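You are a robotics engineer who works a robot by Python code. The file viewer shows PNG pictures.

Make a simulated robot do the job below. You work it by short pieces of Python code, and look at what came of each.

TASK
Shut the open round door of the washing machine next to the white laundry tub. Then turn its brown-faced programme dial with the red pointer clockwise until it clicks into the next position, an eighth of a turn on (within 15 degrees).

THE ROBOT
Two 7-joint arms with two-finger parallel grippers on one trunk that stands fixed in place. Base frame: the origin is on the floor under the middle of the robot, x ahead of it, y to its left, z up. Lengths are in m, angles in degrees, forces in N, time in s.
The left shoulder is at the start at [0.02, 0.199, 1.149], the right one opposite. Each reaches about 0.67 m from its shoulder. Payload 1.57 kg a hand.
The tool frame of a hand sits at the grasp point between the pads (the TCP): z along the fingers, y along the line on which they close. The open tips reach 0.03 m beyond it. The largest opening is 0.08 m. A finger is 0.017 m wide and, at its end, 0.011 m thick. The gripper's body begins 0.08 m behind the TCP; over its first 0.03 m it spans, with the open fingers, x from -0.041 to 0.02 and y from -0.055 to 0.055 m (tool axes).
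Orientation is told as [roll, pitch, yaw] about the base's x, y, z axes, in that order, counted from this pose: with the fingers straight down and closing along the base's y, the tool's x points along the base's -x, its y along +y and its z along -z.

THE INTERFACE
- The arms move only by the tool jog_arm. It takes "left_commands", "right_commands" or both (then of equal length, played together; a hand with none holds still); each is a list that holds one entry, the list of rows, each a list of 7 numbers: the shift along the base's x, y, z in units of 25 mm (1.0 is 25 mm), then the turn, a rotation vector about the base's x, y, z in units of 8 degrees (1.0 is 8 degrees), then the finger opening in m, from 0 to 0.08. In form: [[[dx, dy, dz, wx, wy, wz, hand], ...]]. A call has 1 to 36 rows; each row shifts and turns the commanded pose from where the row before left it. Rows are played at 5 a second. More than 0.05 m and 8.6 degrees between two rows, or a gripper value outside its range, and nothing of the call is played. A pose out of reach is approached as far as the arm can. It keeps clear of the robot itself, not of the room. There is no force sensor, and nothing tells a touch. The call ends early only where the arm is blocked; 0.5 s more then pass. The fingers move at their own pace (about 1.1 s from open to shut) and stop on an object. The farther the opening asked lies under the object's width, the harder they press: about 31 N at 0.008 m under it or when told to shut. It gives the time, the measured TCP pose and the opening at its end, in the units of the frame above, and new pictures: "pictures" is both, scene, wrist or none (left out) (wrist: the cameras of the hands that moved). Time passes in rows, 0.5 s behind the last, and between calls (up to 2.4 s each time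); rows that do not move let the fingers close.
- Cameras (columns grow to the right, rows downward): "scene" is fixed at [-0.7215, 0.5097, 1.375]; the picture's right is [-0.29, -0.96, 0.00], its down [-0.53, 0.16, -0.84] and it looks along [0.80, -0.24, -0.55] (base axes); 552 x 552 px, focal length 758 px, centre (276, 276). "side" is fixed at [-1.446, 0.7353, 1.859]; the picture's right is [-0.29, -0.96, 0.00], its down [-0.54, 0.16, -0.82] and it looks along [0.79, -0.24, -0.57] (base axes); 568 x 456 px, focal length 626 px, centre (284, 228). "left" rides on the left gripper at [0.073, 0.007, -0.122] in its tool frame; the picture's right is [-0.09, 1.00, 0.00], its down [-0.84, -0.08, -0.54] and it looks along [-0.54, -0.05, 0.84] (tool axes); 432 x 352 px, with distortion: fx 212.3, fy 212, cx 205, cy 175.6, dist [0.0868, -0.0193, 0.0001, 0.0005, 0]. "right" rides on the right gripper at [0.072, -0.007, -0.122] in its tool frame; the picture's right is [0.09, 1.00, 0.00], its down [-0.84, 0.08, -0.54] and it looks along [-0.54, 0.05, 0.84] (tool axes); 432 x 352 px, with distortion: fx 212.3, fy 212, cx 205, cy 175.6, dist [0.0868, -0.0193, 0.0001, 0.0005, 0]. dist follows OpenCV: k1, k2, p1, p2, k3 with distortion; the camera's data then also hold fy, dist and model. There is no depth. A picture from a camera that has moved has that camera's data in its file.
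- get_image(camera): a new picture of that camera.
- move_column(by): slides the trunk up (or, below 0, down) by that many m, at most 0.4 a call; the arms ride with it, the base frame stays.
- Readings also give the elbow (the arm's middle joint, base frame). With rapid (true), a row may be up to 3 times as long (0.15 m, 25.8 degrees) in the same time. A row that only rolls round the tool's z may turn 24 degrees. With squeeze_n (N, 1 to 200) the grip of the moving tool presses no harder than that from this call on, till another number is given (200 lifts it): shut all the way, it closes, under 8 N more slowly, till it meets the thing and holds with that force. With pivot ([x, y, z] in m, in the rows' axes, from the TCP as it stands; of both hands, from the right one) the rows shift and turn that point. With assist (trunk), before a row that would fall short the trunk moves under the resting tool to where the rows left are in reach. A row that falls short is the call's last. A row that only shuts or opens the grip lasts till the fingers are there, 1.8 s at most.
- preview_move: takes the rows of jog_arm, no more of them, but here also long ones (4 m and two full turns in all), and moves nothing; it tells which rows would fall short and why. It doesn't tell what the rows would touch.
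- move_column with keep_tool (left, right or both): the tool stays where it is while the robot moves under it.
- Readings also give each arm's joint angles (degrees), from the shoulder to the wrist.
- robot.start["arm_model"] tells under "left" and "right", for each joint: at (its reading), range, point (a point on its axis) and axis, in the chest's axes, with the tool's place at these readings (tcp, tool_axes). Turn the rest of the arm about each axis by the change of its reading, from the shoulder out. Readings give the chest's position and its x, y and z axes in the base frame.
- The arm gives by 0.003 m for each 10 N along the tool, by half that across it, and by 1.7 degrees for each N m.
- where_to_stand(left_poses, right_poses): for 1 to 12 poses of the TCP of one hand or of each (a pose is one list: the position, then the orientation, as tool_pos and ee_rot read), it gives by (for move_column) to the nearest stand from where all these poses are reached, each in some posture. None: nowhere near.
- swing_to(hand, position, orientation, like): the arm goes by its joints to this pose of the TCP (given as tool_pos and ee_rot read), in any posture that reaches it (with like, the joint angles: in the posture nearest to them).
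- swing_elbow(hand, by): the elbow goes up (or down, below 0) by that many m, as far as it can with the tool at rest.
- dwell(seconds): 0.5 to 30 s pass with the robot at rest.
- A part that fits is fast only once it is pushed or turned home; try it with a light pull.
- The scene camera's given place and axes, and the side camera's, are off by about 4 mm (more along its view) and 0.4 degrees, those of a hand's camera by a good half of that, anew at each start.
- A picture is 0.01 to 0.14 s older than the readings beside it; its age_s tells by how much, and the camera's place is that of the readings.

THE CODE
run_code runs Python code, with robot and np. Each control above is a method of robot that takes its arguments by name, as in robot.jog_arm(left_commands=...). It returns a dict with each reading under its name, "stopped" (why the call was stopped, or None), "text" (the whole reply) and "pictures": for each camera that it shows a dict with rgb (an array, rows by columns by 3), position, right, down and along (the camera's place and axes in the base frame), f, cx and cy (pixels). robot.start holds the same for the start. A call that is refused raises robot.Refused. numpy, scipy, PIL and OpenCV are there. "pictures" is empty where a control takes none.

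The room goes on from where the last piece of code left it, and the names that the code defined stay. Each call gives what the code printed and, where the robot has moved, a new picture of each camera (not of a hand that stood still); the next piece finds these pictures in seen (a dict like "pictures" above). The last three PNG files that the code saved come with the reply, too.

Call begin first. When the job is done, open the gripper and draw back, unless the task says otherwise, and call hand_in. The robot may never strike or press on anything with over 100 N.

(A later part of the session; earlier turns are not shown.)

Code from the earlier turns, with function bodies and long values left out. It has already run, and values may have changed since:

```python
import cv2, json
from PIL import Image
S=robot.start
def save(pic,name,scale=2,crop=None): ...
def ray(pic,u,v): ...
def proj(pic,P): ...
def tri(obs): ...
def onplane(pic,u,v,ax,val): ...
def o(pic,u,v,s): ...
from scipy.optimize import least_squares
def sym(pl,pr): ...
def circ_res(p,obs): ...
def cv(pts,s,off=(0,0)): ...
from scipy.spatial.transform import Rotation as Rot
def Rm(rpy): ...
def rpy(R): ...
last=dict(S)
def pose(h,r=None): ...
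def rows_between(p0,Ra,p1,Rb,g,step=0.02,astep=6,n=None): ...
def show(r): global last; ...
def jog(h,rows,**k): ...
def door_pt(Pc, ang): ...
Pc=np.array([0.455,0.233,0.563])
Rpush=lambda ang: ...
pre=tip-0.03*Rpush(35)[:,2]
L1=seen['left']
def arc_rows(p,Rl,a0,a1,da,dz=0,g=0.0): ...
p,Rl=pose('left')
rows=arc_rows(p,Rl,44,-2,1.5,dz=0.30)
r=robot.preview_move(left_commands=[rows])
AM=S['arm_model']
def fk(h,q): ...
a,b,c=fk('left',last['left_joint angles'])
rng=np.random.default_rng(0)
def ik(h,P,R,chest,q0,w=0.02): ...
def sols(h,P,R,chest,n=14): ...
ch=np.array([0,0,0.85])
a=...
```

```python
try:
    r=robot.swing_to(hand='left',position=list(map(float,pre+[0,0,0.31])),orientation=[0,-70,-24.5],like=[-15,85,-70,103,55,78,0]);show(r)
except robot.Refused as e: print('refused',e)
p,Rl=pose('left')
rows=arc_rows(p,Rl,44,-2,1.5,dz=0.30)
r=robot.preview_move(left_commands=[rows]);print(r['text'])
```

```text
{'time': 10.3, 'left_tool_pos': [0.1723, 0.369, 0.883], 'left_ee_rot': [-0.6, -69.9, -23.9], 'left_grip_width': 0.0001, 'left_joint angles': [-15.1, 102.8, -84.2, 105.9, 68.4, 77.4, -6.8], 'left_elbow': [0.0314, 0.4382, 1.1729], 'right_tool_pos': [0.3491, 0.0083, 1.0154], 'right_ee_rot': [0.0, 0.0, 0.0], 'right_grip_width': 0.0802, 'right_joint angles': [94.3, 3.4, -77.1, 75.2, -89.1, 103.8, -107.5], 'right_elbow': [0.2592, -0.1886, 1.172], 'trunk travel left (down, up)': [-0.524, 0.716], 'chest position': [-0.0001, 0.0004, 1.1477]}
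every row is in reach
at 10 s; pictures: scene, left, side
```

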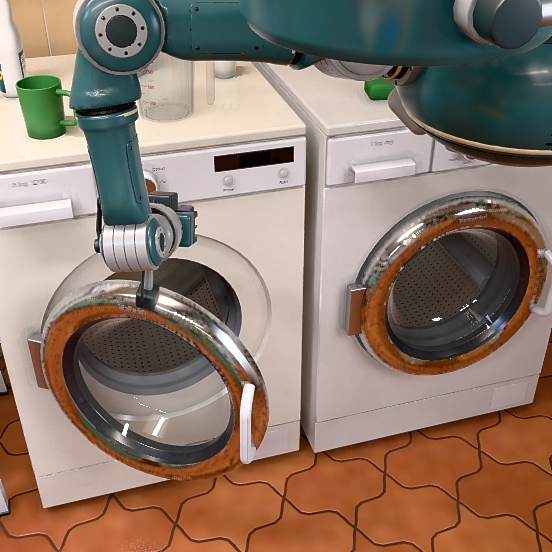

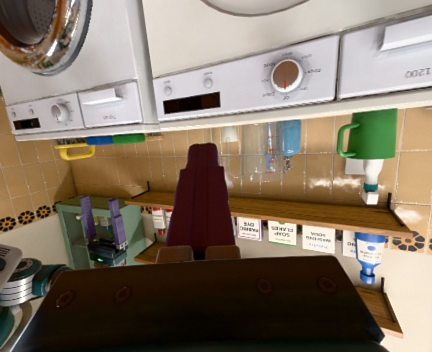

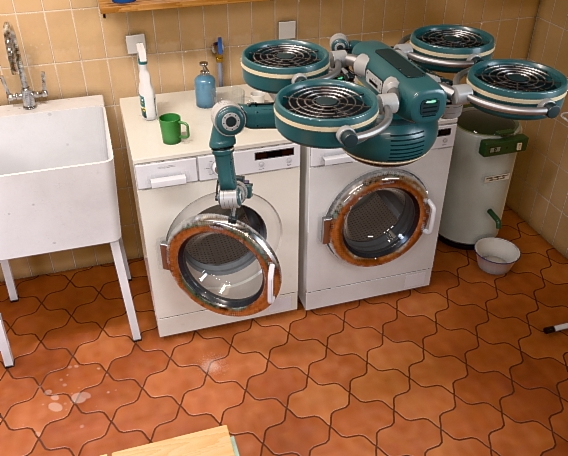

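```python
L2=seen['left']
r=robot.move_column(by=-0.17);show(r)
```

```text
{'time': 13.0, 'left_tool_pos': [0.1729, 0.3699, 0.7141], 'left_ee_rot': [-0.6, -69.9, -23.8], 'left_grip_width': 0.0001, 'left_joint angles': [-17.0, 102.9, -82.6, 106.0, 68.8, 77.8, -6.9], 'left_elbow': [0.0304, 0.4366, 1.0073], 'right_tool_pos': [0.3494, 0.0101, 0.8458], 'right_ee_rot': [0.0, 0.0, 0.0], 'right_grip_width': 0.0802, 'right_joint angles': [94.1, 3.3, -76.6, 75.2, -89.5, 104.2, -107.6], 'right_elbow': [0.2576, -0.1865, 1.0012], 'trunk travel left (down, up)': [-0.354, 0.886], 'chest position': [-0.0001, -0.0008, 0.9786]}
at 13 s; pictures: scene, right, left, side
```

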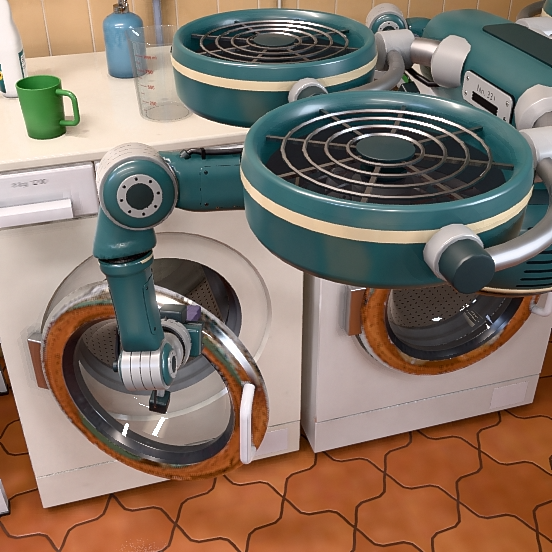

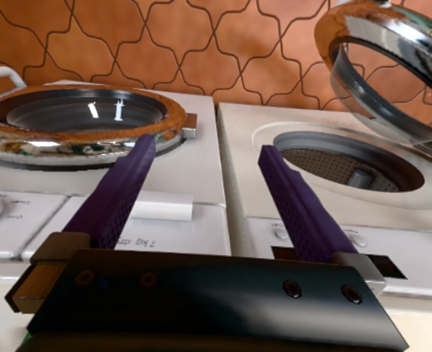

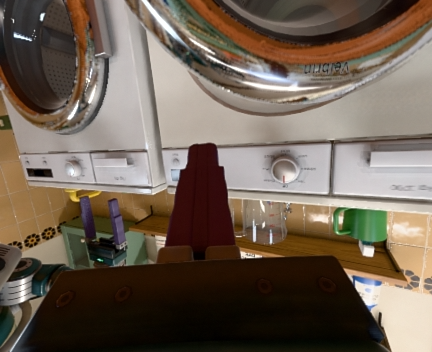

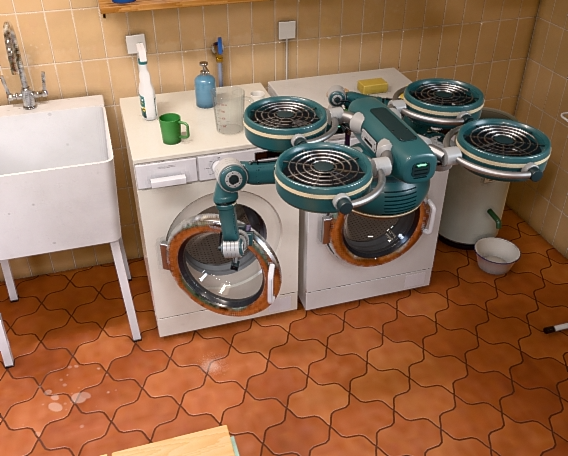

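```python
L3=seen['left'];R3=seen['right']
r=robot.move_column(by=-0.09);show(r)
p,Rl=pose('left')
rows=rows_between(p,Rl,pre,Rpush(35),0.0,step=0.012)
r=jog('left',rows)
```

```text
{'time': 14.8, 'left_tool_pos': [0.1728, 0.3695, 0.6232], 'left_ee_rot': [-0.6, -69.9, -23.9], 'left_grip_width': 0.0001, 'left_joint angles': [-17.6, 102.9, -82.1, 105.9, 68.9, 77.9, -6.9], 'left_elbow': [0.0331, 0.4387, 0.9121], 'right_tool_pos': [0.3491, 0.0093, 0.7565], 'right_ee_rot': [0.0, 0.0, 0.0], 'right_grip_width': 0.0802, 'right_joint angles': [94.1, 3.4, -76.7, 75.4, -89.5, 104.1, -107.5], 'right_elbow': [0.2578, -0.19, 0.9124], 'trunk travel left (down, up)': [-0.264, 0.976], 'chest position': [-0.0001, 0.0004, 0.8882]}
{'time': 16.2, 'left_tool_pos': [0.1745, 0.3694, 0.5733], 'left_ee_rot': [0.8, -70.0, -25.2], 'left_grip_width': 0.0001, 'left_joint angles': [-16.3, 90.8, -79.5, 94.2, 67.2, 74.0, -6.0], 'left_elbow': [0.0169, 0.4361, 0.8652], 'right_tool_pos': [0.3491, 0.009, 0.7569], 'right_ee_rot': [0.0, 0.0, 0.0], 'right_grip_width': 0.0802, 'right_joint angles': [94.0, 3.4, -76.7, 75.4, -89.5, 104.1, -107.5], 'right_elbow': [0.2578, -0.19, 0.9124], "left joints allow a turn about the tool's z of": [160.0, -170.0], 'trunk travel left (down, up)': [-0.264, 0.976], 'chest position': [-0.0002, 0.0003, 0.8882]}
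at 16 s; pictures: scene, right, left, side
```

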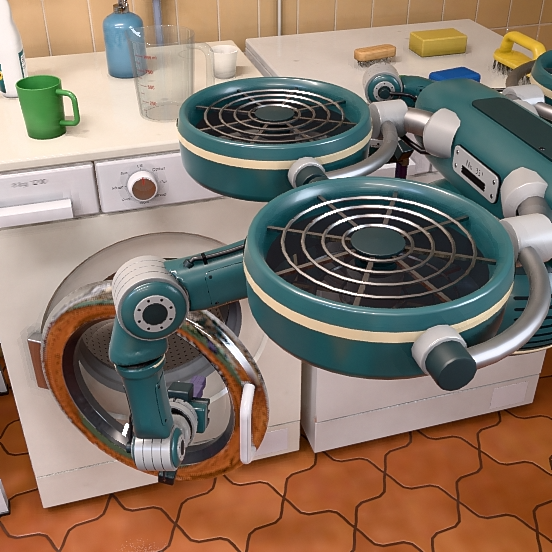

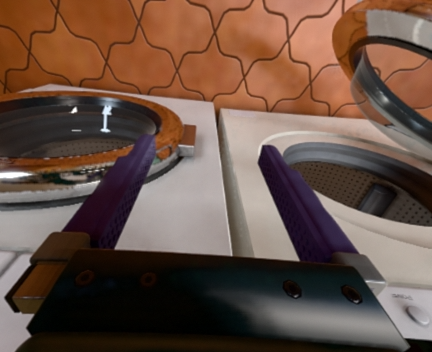

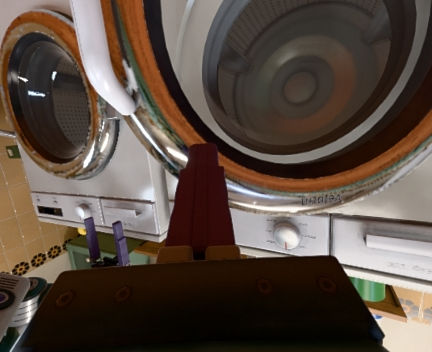

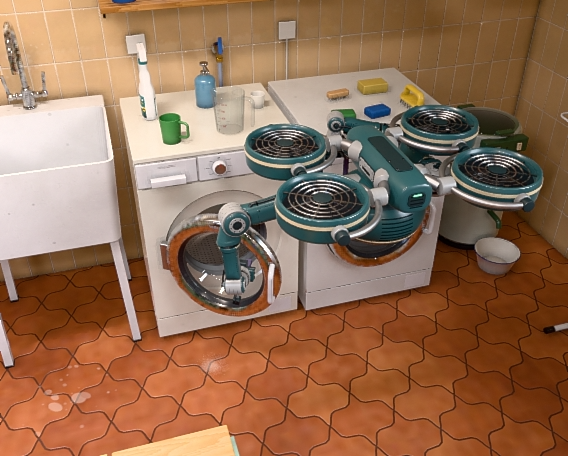

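```python
L4=seen['left']
def overlay(pic,curves,name,s=3,crop=None):
    im=cv2.resize(pic['rgb'],None,fx=s,fy=s,interpolation=cv2.INTER_CUBIC)
    for C,col,rad in curves:
        C=np.atleast_2d(C);ok=((C-pic['position'])@pic['along'])>0.02
        for u,v in proj(pic,C[ok]):
            if abs(u)<2000 and abs(v)<2000: cv2.circle(im,(int(round((u+.5)*s-.5)),int(round((v+.5)*s-.5))),rad,col,-1)
    if crop: im=im[crop[1]*s:crop[3]*s,crop[0]*s:crop[2]*s]
    Image.fromarray(im).save(name)
def ring(ang,r=0.171,x=0.457):
    t=np.linspace(0,2*np.pi,90);return door_pt(np.c_[np.full_like(t,x),0.381+r*np.cos(t),0.448+r*np.sin(t)],ang)
p,Rl=pose('left')
overlay(L4,[(ring(34.8),(0,255,0),2),(ring(34.8,0.225,0.475),(0,255,255),2),(door_pt(Pc,34.8),(255,255,0),4),(p+0.03*Rl[:,2],(0,128,255),3),(p+0.03*Rl[:,2]+0.006*Rl[:,0],(255,255,255),3)],'a.png')
overlay(seen['right'],[(ring(34.8),(0,255,0),2),(ring(34.8,0.225,0.475),(0,255,255),2),(ring(0),(255,0,0),2)],'b.png')
```

```text
at 16 s; pictures: a.png, b.png
```

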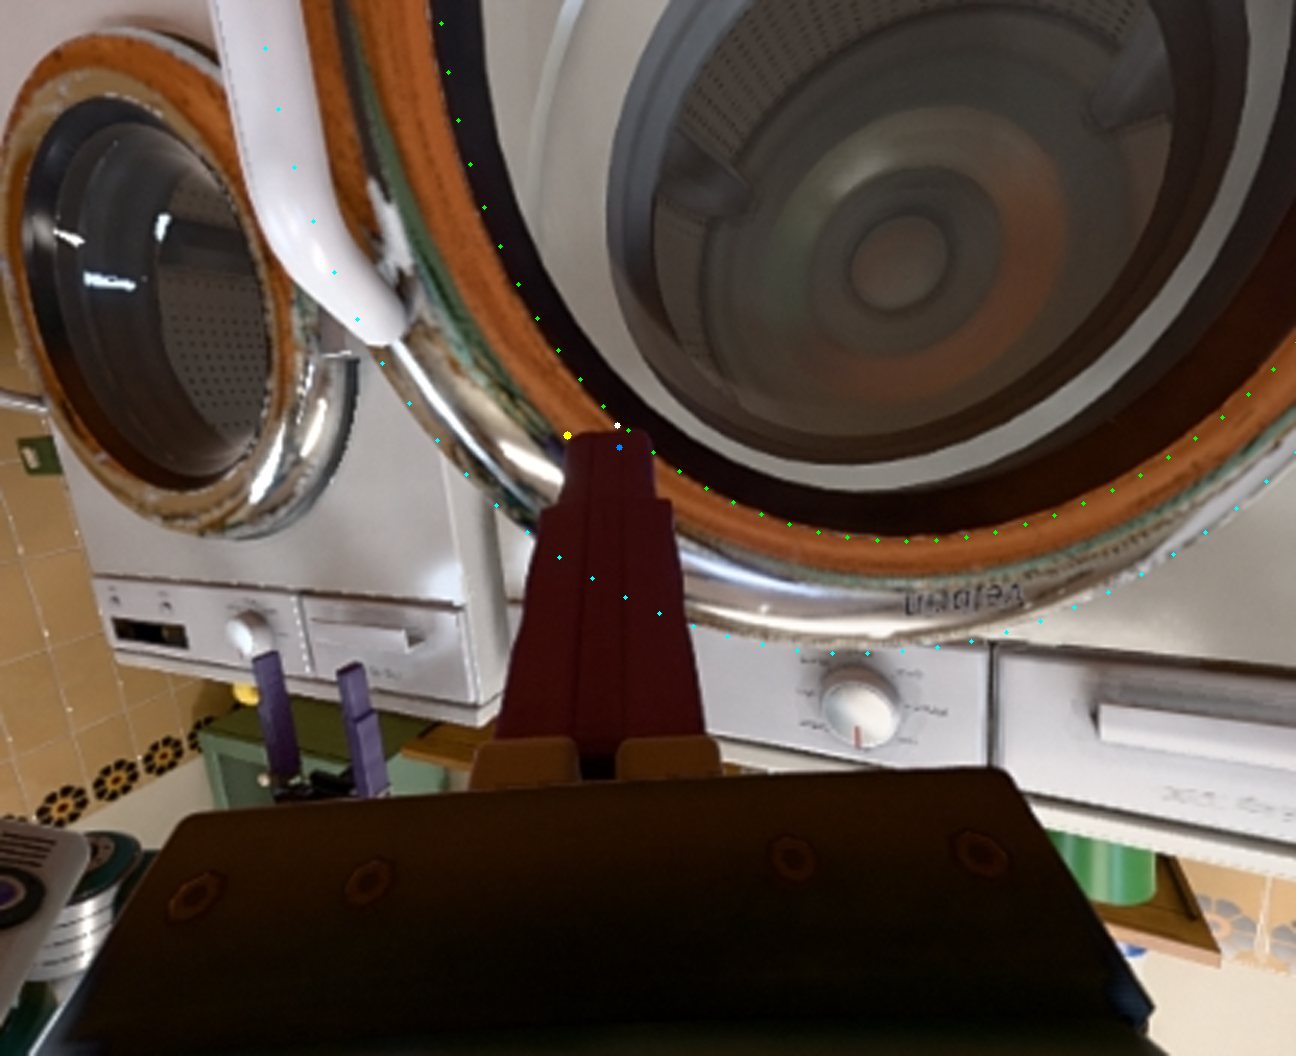

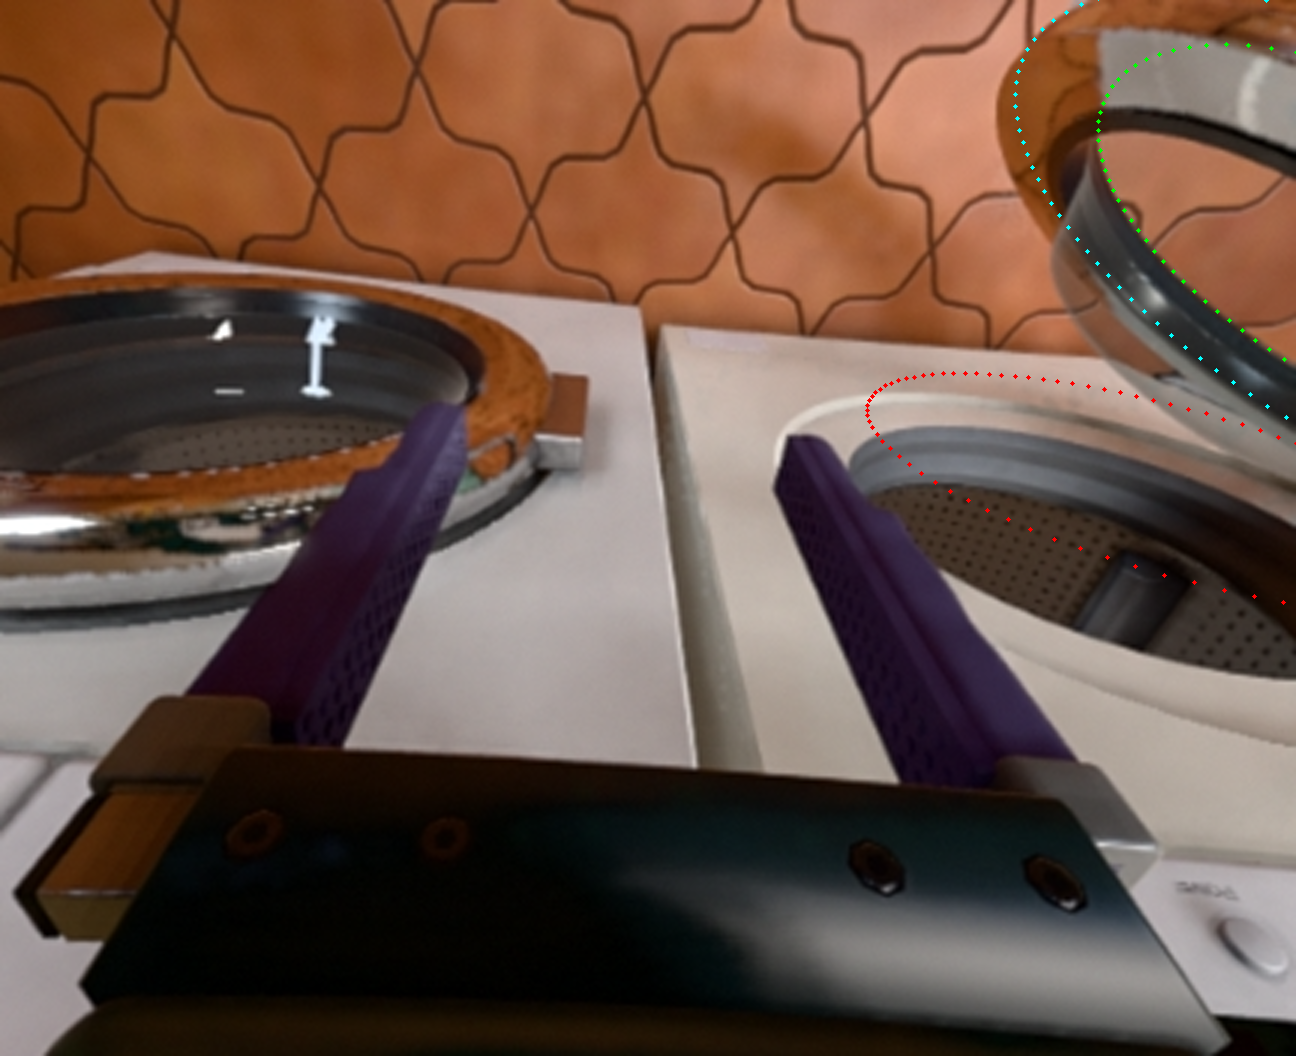

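```python
cmdp,cmdR=pre.copy(),Rpush(35)
def apply_rows(p,R,rows):
    for w in rows:
        p=p+np.array(w[:3])*0.025;R=Rot.from_rotvec(np.array(w[3:6])*8,degrees=True).as_matrix()@R
    return p,R
def go(rows,**k):
    global cmdp,cmdR
    r=jog('left',rows,**k);cmdp,cmdR=apply_rows(cmdp,cmdR,rows)
    p,R=pose('left');print('cmd',cmdp.round(4),rpy(cmdR).round(1),'meas-cmd',(p-cmdp).round(4),Rot.from_matrix(R@cmdR.T).as_rotvec(degrees=True).round(1))
    return r
rows=arc_rows(cmdp,cmdR,44,22,0.8)
print(robot.preview_move(left_commands=[rows])['text'])
r=go(rows)
```

```text
every row is in reach
{'time': 22.2, 'left_tool_pos': [0.2883, 0.2779, 0.5719], 'left_ee_rot': [1.2, -70.1, -16.9], 'left_grip_width': 0.0001, 'left_joint angles': [-4.0, 81.5, -66.4, 115.9, 97.8, 47.2, -38.5], 'left_elbow': [0.0258, 0.4318, 0.8272], 'right_tool_pos': [0.3492, 0.0089, 0.7567], 'right_ee_rot': [0.0, 0.0, 0.0], 'right_grip_width': 0.0802, 'right_joint angles': [94.0, 3.4, -76.7, 75.4, -89.5, 104.1, -107.5], 'right_elbow': [0.2578, -0.19, 0.9124], "left joints allow a turn about the tool's z of": [130.0, -210.0], 'trunk travel left (down, up)': [-0.264, 0.976], 'chest position': [-0.0001, 0.0002, 0.8882]}
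cmd [0.2878 0.2782 0.5733] [ -0.  -70.  -15.4] meas-cmd [ 0.0005 -0.0003 -0.0014] [ 0.4 -0.2 -0.4]
at 22 s; pictures: scene, left, side
```

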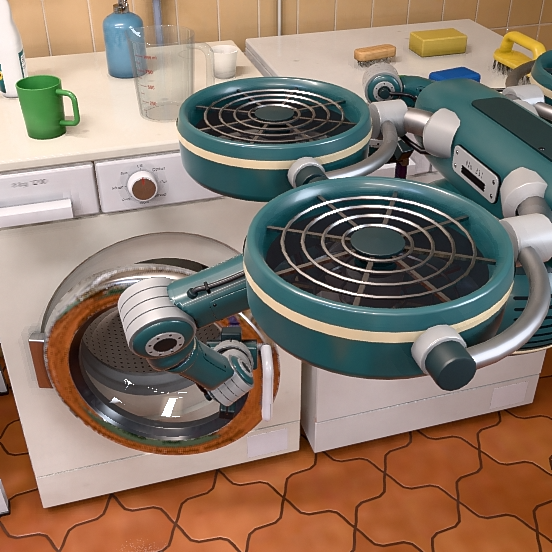

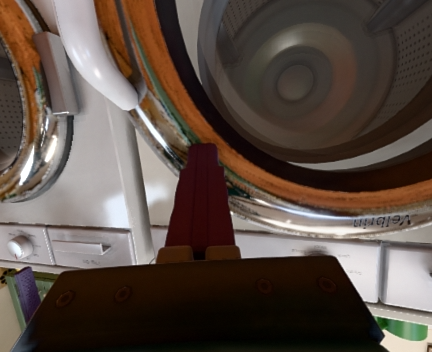

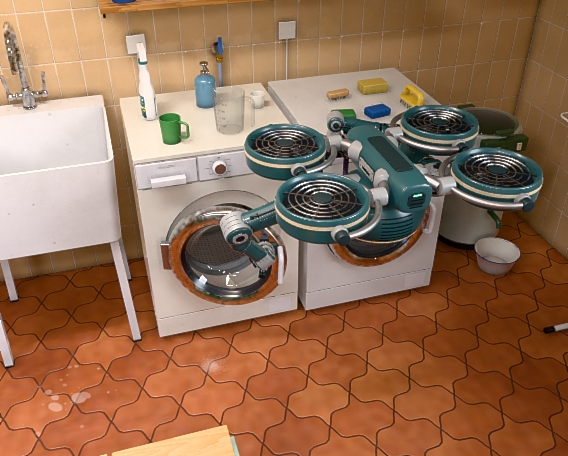

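```python
rows=arc_rows(cmdp,cmdR,22,4,0.7)
print(robot.preview_move(left_commands=[rows])['text'])
r=go(rows)
Rp=robot.get_image(camera='right')['pictures']['right']
overlay(Rp,[(ring(4),(0,255,0),2),(ring(0),(255,0,0),2)],'b.png')
```

```text
every row is in reach
{'time': 27.8, 'left_tool_pos': [0.4022, 0.2379, 0.5735], 'left_ee_rot': [0.3, -70.0, -3.3], 'left_grip_width': 0.0001, 'left_joint angles': [14.8, 57.9, -61.5, 109.1, 137.5, 45.1, -76.6], 'left_elbow': [0.0696, 0.3886, 0.749], 'right_tool_pos': [0.3491, 0.0089, 0.7567], 'right_ee_rot': [0.0, 0.0, 0.0], 'right_grip_width': 0.0802, 'right_joint angles': [94.0, 3.4, -76.7, 75.4, -89.5, 104.1, -107.5], 'right_elbow': [0.2578, -0.19, 0.9124], "left joints allow a turn about the tool's z of": [110.0, -310.0], 'trunk travel left (down, up)': [-0.264, 0.976], 'chest position': [-0.0002, 0.0003, 0.8882]}
cmd [0.4005 0.2372 0.5733] [ -0.  -70.   -2.8] meas-cmd [0.0017 0.0007 0.0002] [ 0.1 -0.  -0.2]
at 28 s; pictures: scene, left, side, b.png
```

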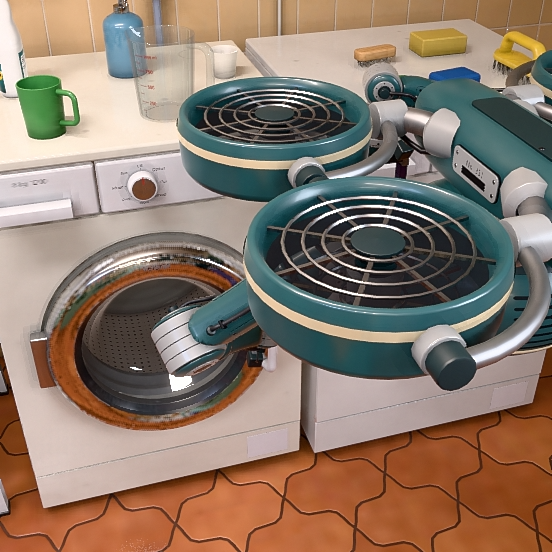

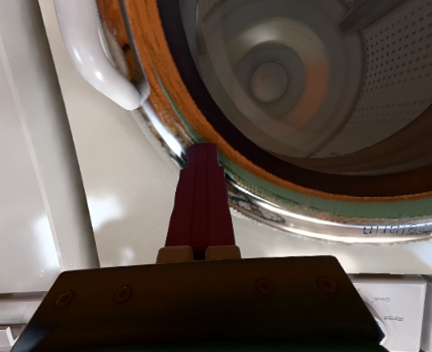

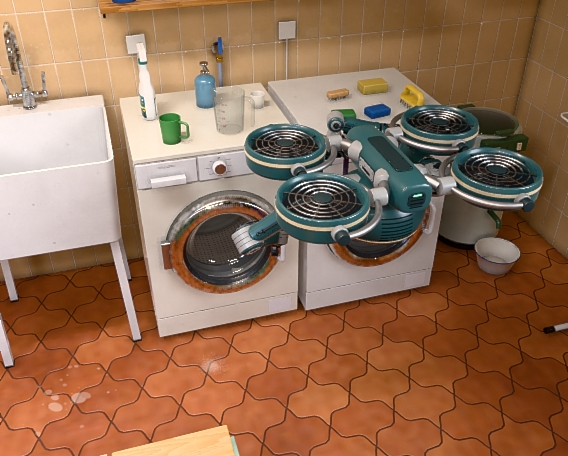

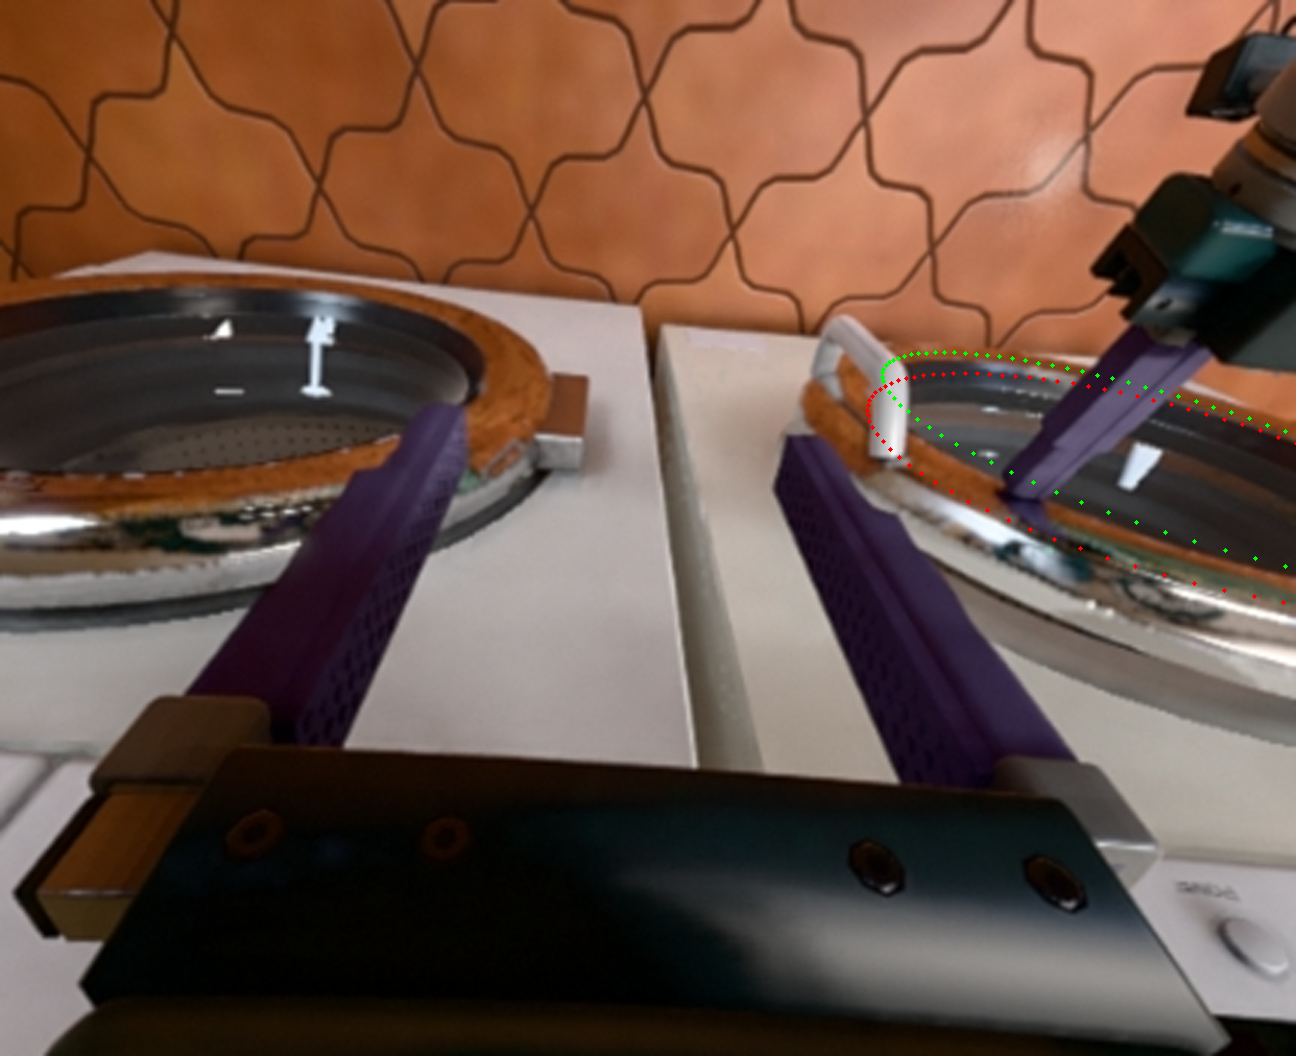

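```python
tmpl=cv2.cvtColor(Rp['rgb'],cv2.COLOR_RGB2GRAY)
def track(pic,box=(272,102,304,150)):
    g=cv2.cvtColor(pic['rgb'],cv2.COLOR_RGB2GRAY);s=5
    T=cv2.resize(tmpl[box[1]:box[3],box[0]:box[2]],None,fx=s,fy=s,interpolation=cv2.INTER_CUBIC)
    W=cv2.resize(g[box[1]-10:box[3]+25,box[0]-25:box[2]+10],None,fx=s,fy=s,interpolation=cv2.INTER_CUBIC)
    m=cv2.matchTemplate(W,T,cv2.TM_CCOEFF_NORMED);_,v,_,loc=cv2.minMaxLoc(m)
    return round(loc[0]/s-25,1),round(loc[1]/s-10,1),round(v,2)
def stepx(d,g=0.0,dy=0,dz=0):
    global cmdp,last
    rows=[[d/2/0.025,dy/2/0.025,dz/2/0.025,0,0,0,g]]*2
    r=robot.jog_arm(left_commands=[rows]);last=r;cmdp=cmdp+[d,dy,dz]
    p,R=pose('left');pic=robot.get_image(camera='right')['pictures']['right']
    print('cmdx',round(cmdp[0],4),'meas',p,'err',(p-cmdp).round(4),Rot.from_matrix(R@cmdR.T).as_rotvec(degrees=True).round(1),'handle',track(pic),r['stopped'],r['chest position'])
    return p-cmdp,pic,r['stopped']
for i in range(9):
    e,pic,st=stepx(0.003)
    if e[0]<-0.006 or st: break
overlay(pic,[(ring(0),(255,0,0),2)],'b.png')
```

```text
cmdx 0.4035 meas [0.4039 0.2373 0.5738] err [0.0004 0.0001 0.0005] [ 0.1 -0.  -0.2] handle (-5.2, 11.4, 0.84) None [-0.0001, 0.0003, 0.8882]
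cmdx 0.4065 meas [0.4086 0.2389 0.5737] err [0.0021 0.0017 0.0004] [ 0.1 -0.1 -0.2] handle (-5.6, 12.4, 0.82) None [-0.0002, 0.0003, 0.8882]
cmdx 0.4095 meas [0.411  0.2375 0.5739] err [0.0015 0.0003 0.0006] [ 0.1 -0.2 -0.3] handle (-5.6, 12.2, 0.83) None [-0.0002, 0.0003, 0.8882]
cmdx 0.4125 meas [0.4139 0.2365 0.5733] err [ 0.0014 -0.0007  0.    ] [ 0.1 -0.  -0.2] handle (-5.6, 12.2, 0.83) None [-0.0001, 0.0003, 0.8882]
cmdx 0.4155 meas [0.4165 0.2375 0.5741] err [0.001  0.0003 0.0008] [ 0.1 -0.  -0.3] handle (-5.6, 12.4, 0.83) None [-0.0002, 0.0003, 0.8882]
cmdx 0.4185 meas [0.4194 0.2372 0.5743] err [0.0009 0.     0.001 ] [ 0.1 -0.1 -0.2] handle (-5.6, 12.4, 0.82) None [-0.0002, 0.0003, 0.8882]
cmdx 0.4215 meas [0.4221 0.2384 0.5739] err [0.0006 0.0012 0.0006] [ 0.1 -0.1 -0. ] handle (-5.8, 12.8, 0.83) None [-0.0006, 0.0002, 0.8897]
cmdx 0.4245 meas [0.4221 0.2384 0.5739] err [-0.0024  0.0012  0.0006] [ 0.1 -0.  -0.3] handle (-6.2, 13.6, 0.82) None [-0.0016, 0.0011, 0.8897]
cmdx 0.4275 meas [0.4221 0.2384 0.5739] err [-0.0054  0.0012  0.0006] [ 0.1 -0.  -0.3] handle (-6.4, 14.2, 0.82) None [-0.0021, 0.0004, 0.8896]
at 34 s; pictures: scene, left, side, b.png
```

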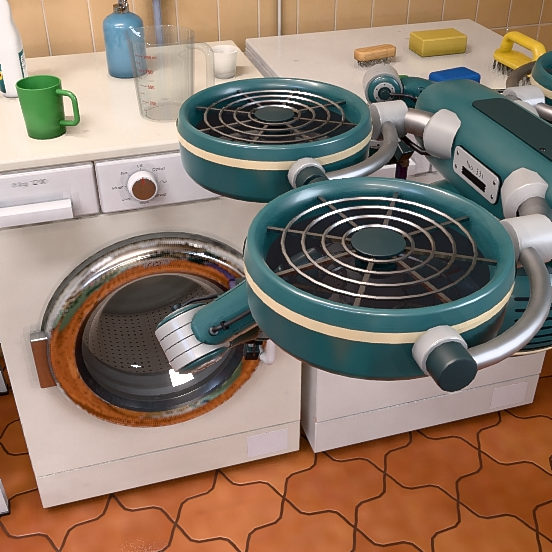

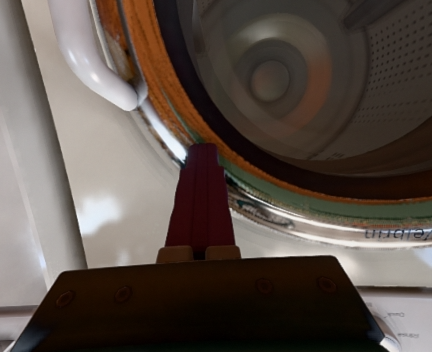

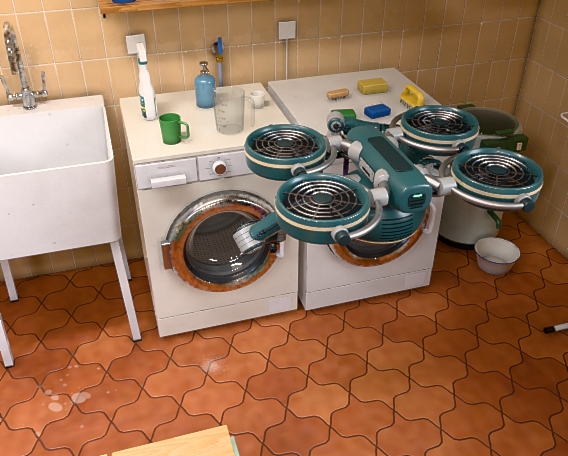

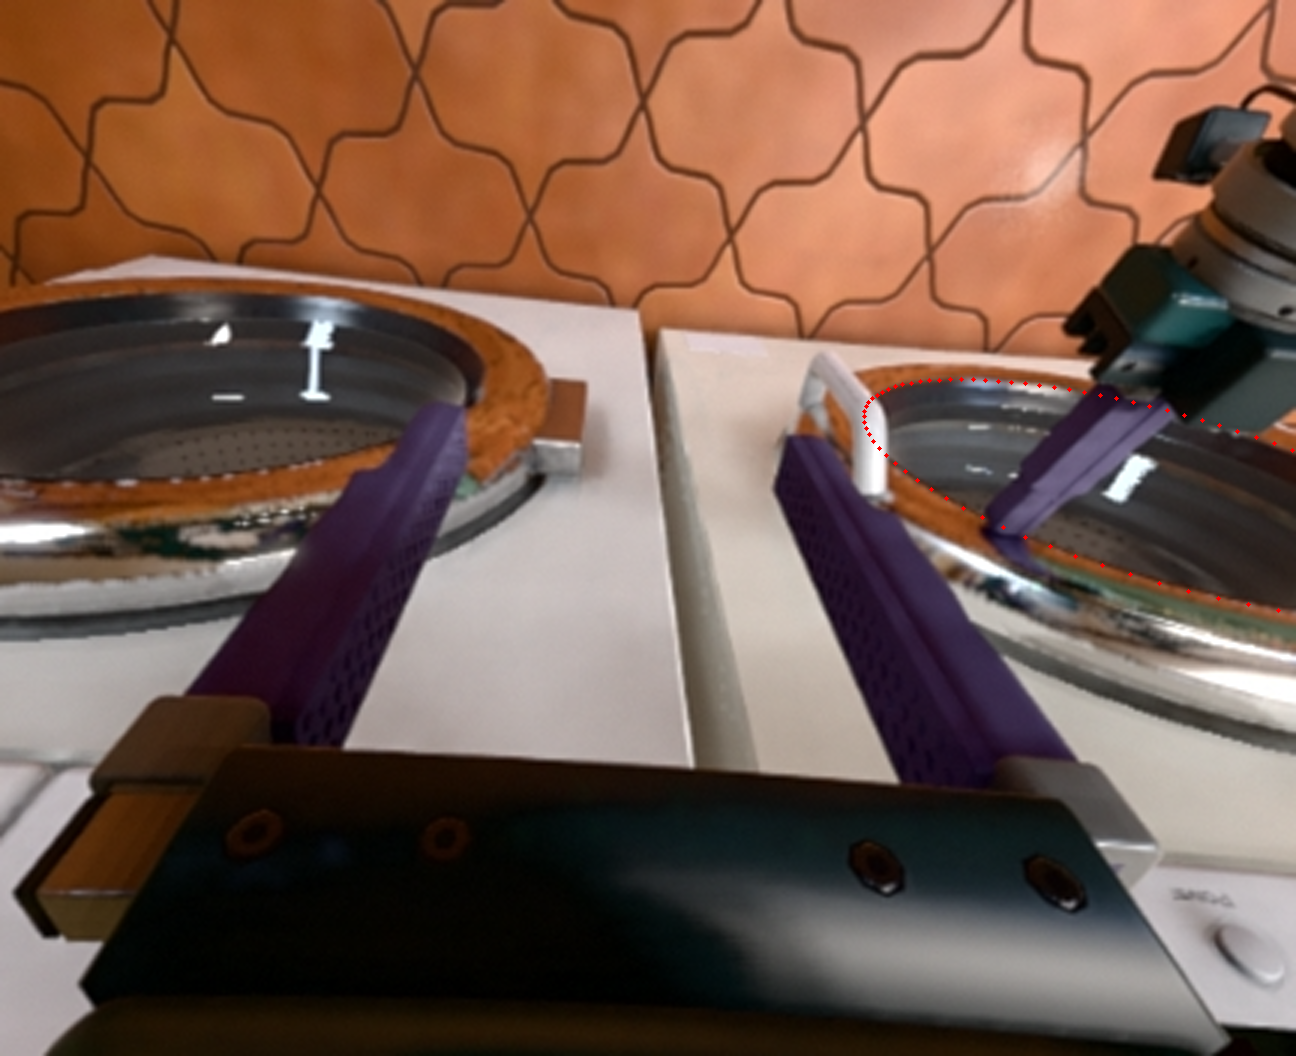

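```python
rows=rows_between(cmdp,cmdR,cmdp+[-0.02,0,0],cmdR,0.0,step=0.005)+rows_between(cmdp,cmdR,cmdp+[-0.09,0.05,0.02],cmdR,0.0,step=0.015)
r=go(rows)
Rshut=robot.get_image(camera='right')['pictures']['right'];print(track(Rshut))
overlay(Rshut,[(ring(0),(255,0,0),2)],'b.png')
Rd=Rm([0,-90,0])
for cz in (0.95,1.05):
    ch=np.array([0,0,cz])
    q=np.array(last['left_joint angles'])
    for x in (0.36,0.465):
        q,e,m=ik('left',np.array([x,0.385,0.782]),Rd,ch,q);print(cz,x,q.round(0),round(e,2),round(m),(fk('left',q)[2][3]+ch).round(2))
```

```text
{'time': 36.9, 'left_tool_pos': [0.3184, 0.2871, 0.5949], 'left_ee_rot': [0.3, -69.9, -3.3], 'left_grip_width': 0.0001, 'left_joint angles': [-1.4, 79.0, -61.7, 123.7, 121.4, 52.9, -56.3], 'left_elbow': [0.0308, 0.4292, 0.8188], 'right_tool_pos': [0.3489, 0.0082, 0.7544], 'right_ee_rot': [0.0, 0.0, 0.0], 'right_grip_width': 0.0802, 'right_joint angles': [94.0, 3.4, -76.7, 75.4, -89.5, 104.1, -107.5], 'right_elbow': [0.2587, -0.1882, 0.9104], "left joints allow a turn about the tool's z of": [110.0, -230.0], 'trunk travel left (down, up)': [-0.264, 0.976], 'chest position': [0.0004, 0.0016, 0.889]}
cmd [0.3175 0.2872 0.5933] [ -0.  -70.   -2.8] meas-cmd [ 0.0009 -0.0001  0.0016] [ 0.1  0.1 -0.2]
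(-5.8, 12.6, 0.83)
0.95 0.36 [ 13.  98. -68. 118. 107.  58. -25.] 0.0 26 [0.03 0.44 0.96]
0.95 0.465 [  8.  73. -33.  97. 110.  27. -39.] 0.0 47 [0.05 0.42 0.87]
1.05 0.36 [ -6.  74. -51.  94.  91.  56. -20.] 0.0 50 [0.03 0.42 0.96]
1.05 0.465 [  7.  51. -29.  73.  63.  26.  -8.] 0.0 71 [0.06 0.38 0.89]
at 37 s; pictures: scene, left, side, b.png
```

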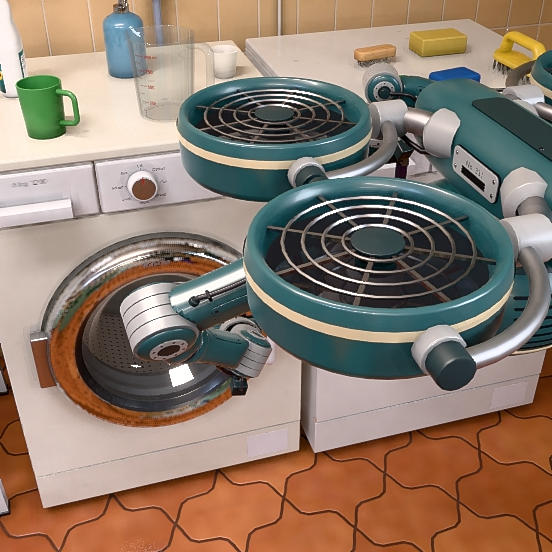

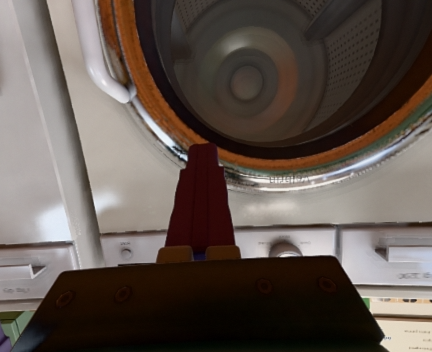

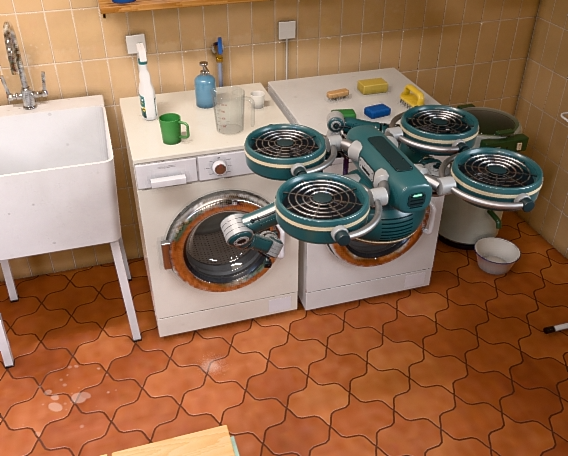

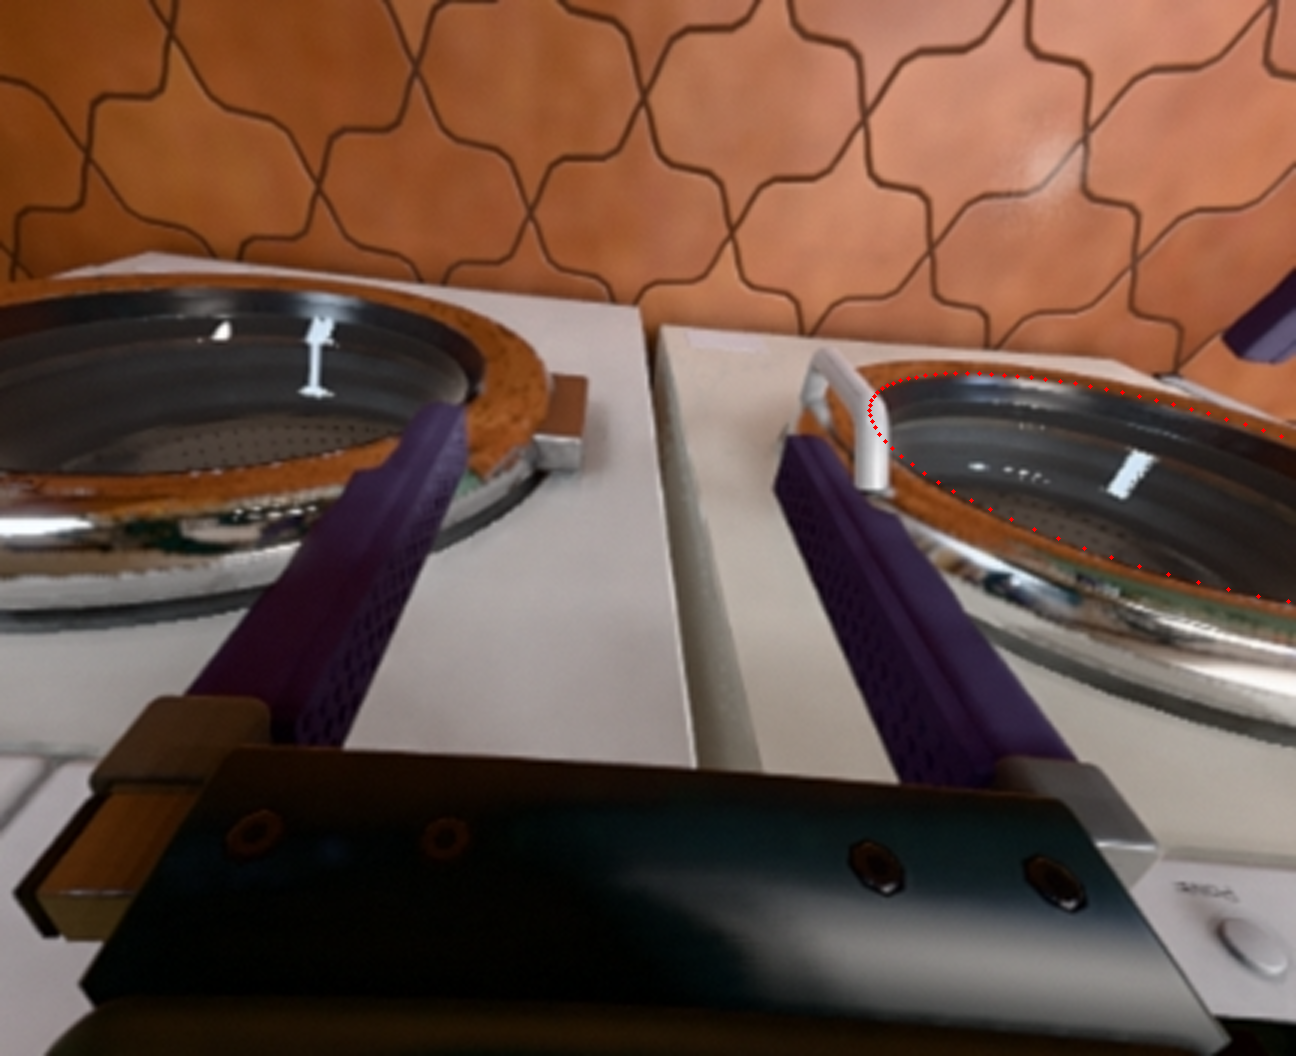

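```python
r=robot.move_column(by=0.16);show(r);cmdp=cmdp+[0,0,0.16]
rows=rows_between(cmdp,cmdR,np.array([0.36,0.385,0.782]),Rd,0.08,step=0.012,astep=3)
print(robot.preview_move(left_commands=[rows])['text'])
r=go(rows)
```

```text
{'time': 39.5, 'left_tool_pos': [0.3189, 0.287, 0.7533], 'left_ee_rot': [0.3, -69.9, -3.3], 'left_grip_width': 0.0001, 'left_joint angles': [-1.1, 79.1, -61.9, 123.8, 121.6, 53.0, -56.4], 'left_elbow': [0.0294, 0.433, 0.9783], 'right_tool_pos': [0.3488, 0.008, 0.9157], 'right_ee_rot': [0.0, 0.0, 0.0], 'right_grip_width': 0.0802, 'right_joint angles': [94.4, 3.4, -77.0, 75.2, -89.0, 103.9, -107.5], 'right_elbow': [0.2618, -0.1894, 1.0711], 'trunk travel left (down, up)': [-0.424, 0.816], 'chest position': [0.0007, 0.0002, 1.0473]}
every row is in reach
{'time': 41.9, 'left_tool_pos': [0.3606, 0.3834, 0.7823], 'left_ee_rot': [108.3, -89.9, -108.2], 'left_grip_width': 0.0799, 'left_joint angles': [0.2, 76.0, -58.5, 95.5, 93.4, 58.6, -20.7], 'left_elbow': [0.0354, 0.4264, 0.9665], 'right_tool_pos': [0.3493, 0.0088, 0.915], 'right_ee_rot': [0.0, 0.0, 0.0], 'right_grip_width': 0.0802, 'right_joint angles': [94.5, 3.3, -77.0, 75.1, -89.0, 104.0, -107.6], 'right_elbow': [0.2576, -0.1868, 1.0694], "left joints allow a turn about the tool's z of": [150.0, -190.0], 'trunk travel left (down, up)': [-0.424, 0.816], 'chest position': [0.0007, 0.0002, 1.0473]}
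code17:5: UserWarning: Gimbal lock detected. Setting third angle to zero since it is not possible to uniquely determine all angles.
  r=go(rows)
cmd [0.36  0.385 0.782] [  0. -90.   0.] meas-cmd [ 0.0006 -0.0016  0.0003] [ 0.1 -0.   0.1]
at 42 s; pictures: scene, right, left, side
```

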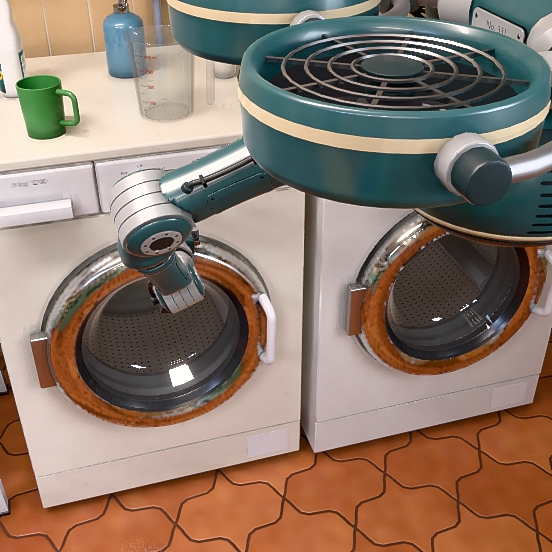

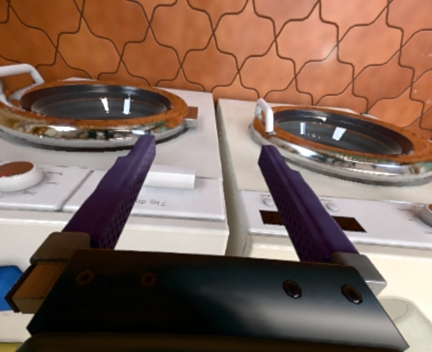

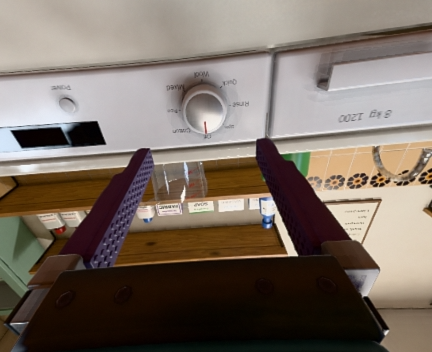

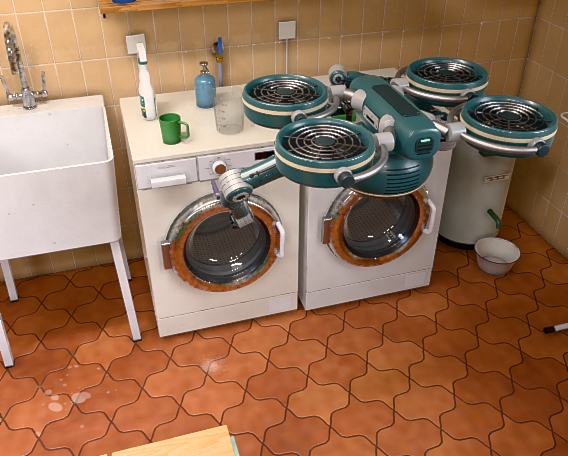

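```python
import warnings;warnings.filterwarnings('ignore')
D1=seen['left']
def moveto(P,R,g,step=0.012,astep=4,**k):
    return go(rows_between(cmdp,cmdR,np.array(P,float),R,g,step=step,astep=astep),**k)
def snap(c='left'):
    robot.dwell(seconds=0.5)
    return robot.get_image(camera=c)['pictures'][c]
moveto([0.42,0.385,0.782],Rd,0.08);D2=snap()
moveto([0.42,0.38,0.84],Rd,0.08);D3=snap()
def crop_around(pic,P,half=50,s=8):
    u,v=proj(pic,np.array(P))[0];x0=int(max(0,u-half));y0=int(max(0,v-half))
    im=cv2.resize(pic['rgb'][y0:y0+2*half,x0:x0+2*half],None,fx=s,fy=s,interpolation=cv2.INTER_CUBIC)
    return im,(x0,y0)
offs=[]
for n,pic in zip('abc',(D1,D2,D3)):
    im,off=crop_around(pic,[0.48,0.385,0.782],60);offs.append(off);Image.fromarray(im).save(n+'.png')
print(offs)
```

```text
{'time': 43.4, 'left_tool_pos': [0.421, 0.3841, 0.7831], 'left_ee_rot': [75.9, -90.0, -75.9], 'left_grip_width': 0.0799, 'left_joint angles': [10.7, 67.3, -55.3, 84.8, 90.7, 45.3, -19.3], 'left_elbow': [0.0519, 0.4114, 0.9418], 'right_tool_pos': [0.3493, 0.0087, 0.915], 'right_ee_rot': [0.0, 0.0, 0.0], 'right_grip_width': 0.0802, 'right_joint angles': [94.5, 3.3, -77.0, 75.1, -89.0, 104.0, -107.6], 'right_elbow': [0.2576, -0.1868, 1.0694], "left joints allow a turn about the tool's z of": [150.0, -190.0], 'trunk travel left (down, up)': [-0.424, 0.816], 'chest position': [0.0007, 0.0002, 1.0473]}
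cmd [0.42  0.385 0.782] [  0. -90.   0.] meas-cmd [ 0.001  -0.0009  0.0011] [ 0. -0.  0.]
{'time': 45.4, 'left_tool_pos': [0.42, 0.3802, 0.8407], 'left_ee_rot': [48.1, -89.8, -48.0], 'left_grip_width': 0.0799, 'left_joint angles': [9.1, 78.7, -51.2, 101.0, 104.5, 43.8, -29.4], 'left_elbow': [0.0472, 0.4294, 0.983], 'right_tool_pos': [0.3493, 0.0088, 0.915], 'right_ee_rot': [0.0, 0.0, 0.0], 'right_grip_width': 0.0802, 'right_joint angles': [94.5, 3.3, -77.0, 75.1, -89.0, 104.0, -107.6], 'right_elbow': [0.2576, -0.1868, 1.0694], "left joints allow a turn about the tool's z of": [140.0, -200.0], 'trunk travel left (down, up)': [-0.424, 0.816], 'chest position': [0.0007, 0.0002, 1.0473]}
cmd [0.42 0.38 0.84] [  0. -90.   0.] meas-cmd [0.     0.0002 0.0007] [0.1 0.1 0.1]
[(145, 53), (143, 73), (143, 0)]
at 46 s; pictures: scene, left, side, a.png, b.png, c.png
```

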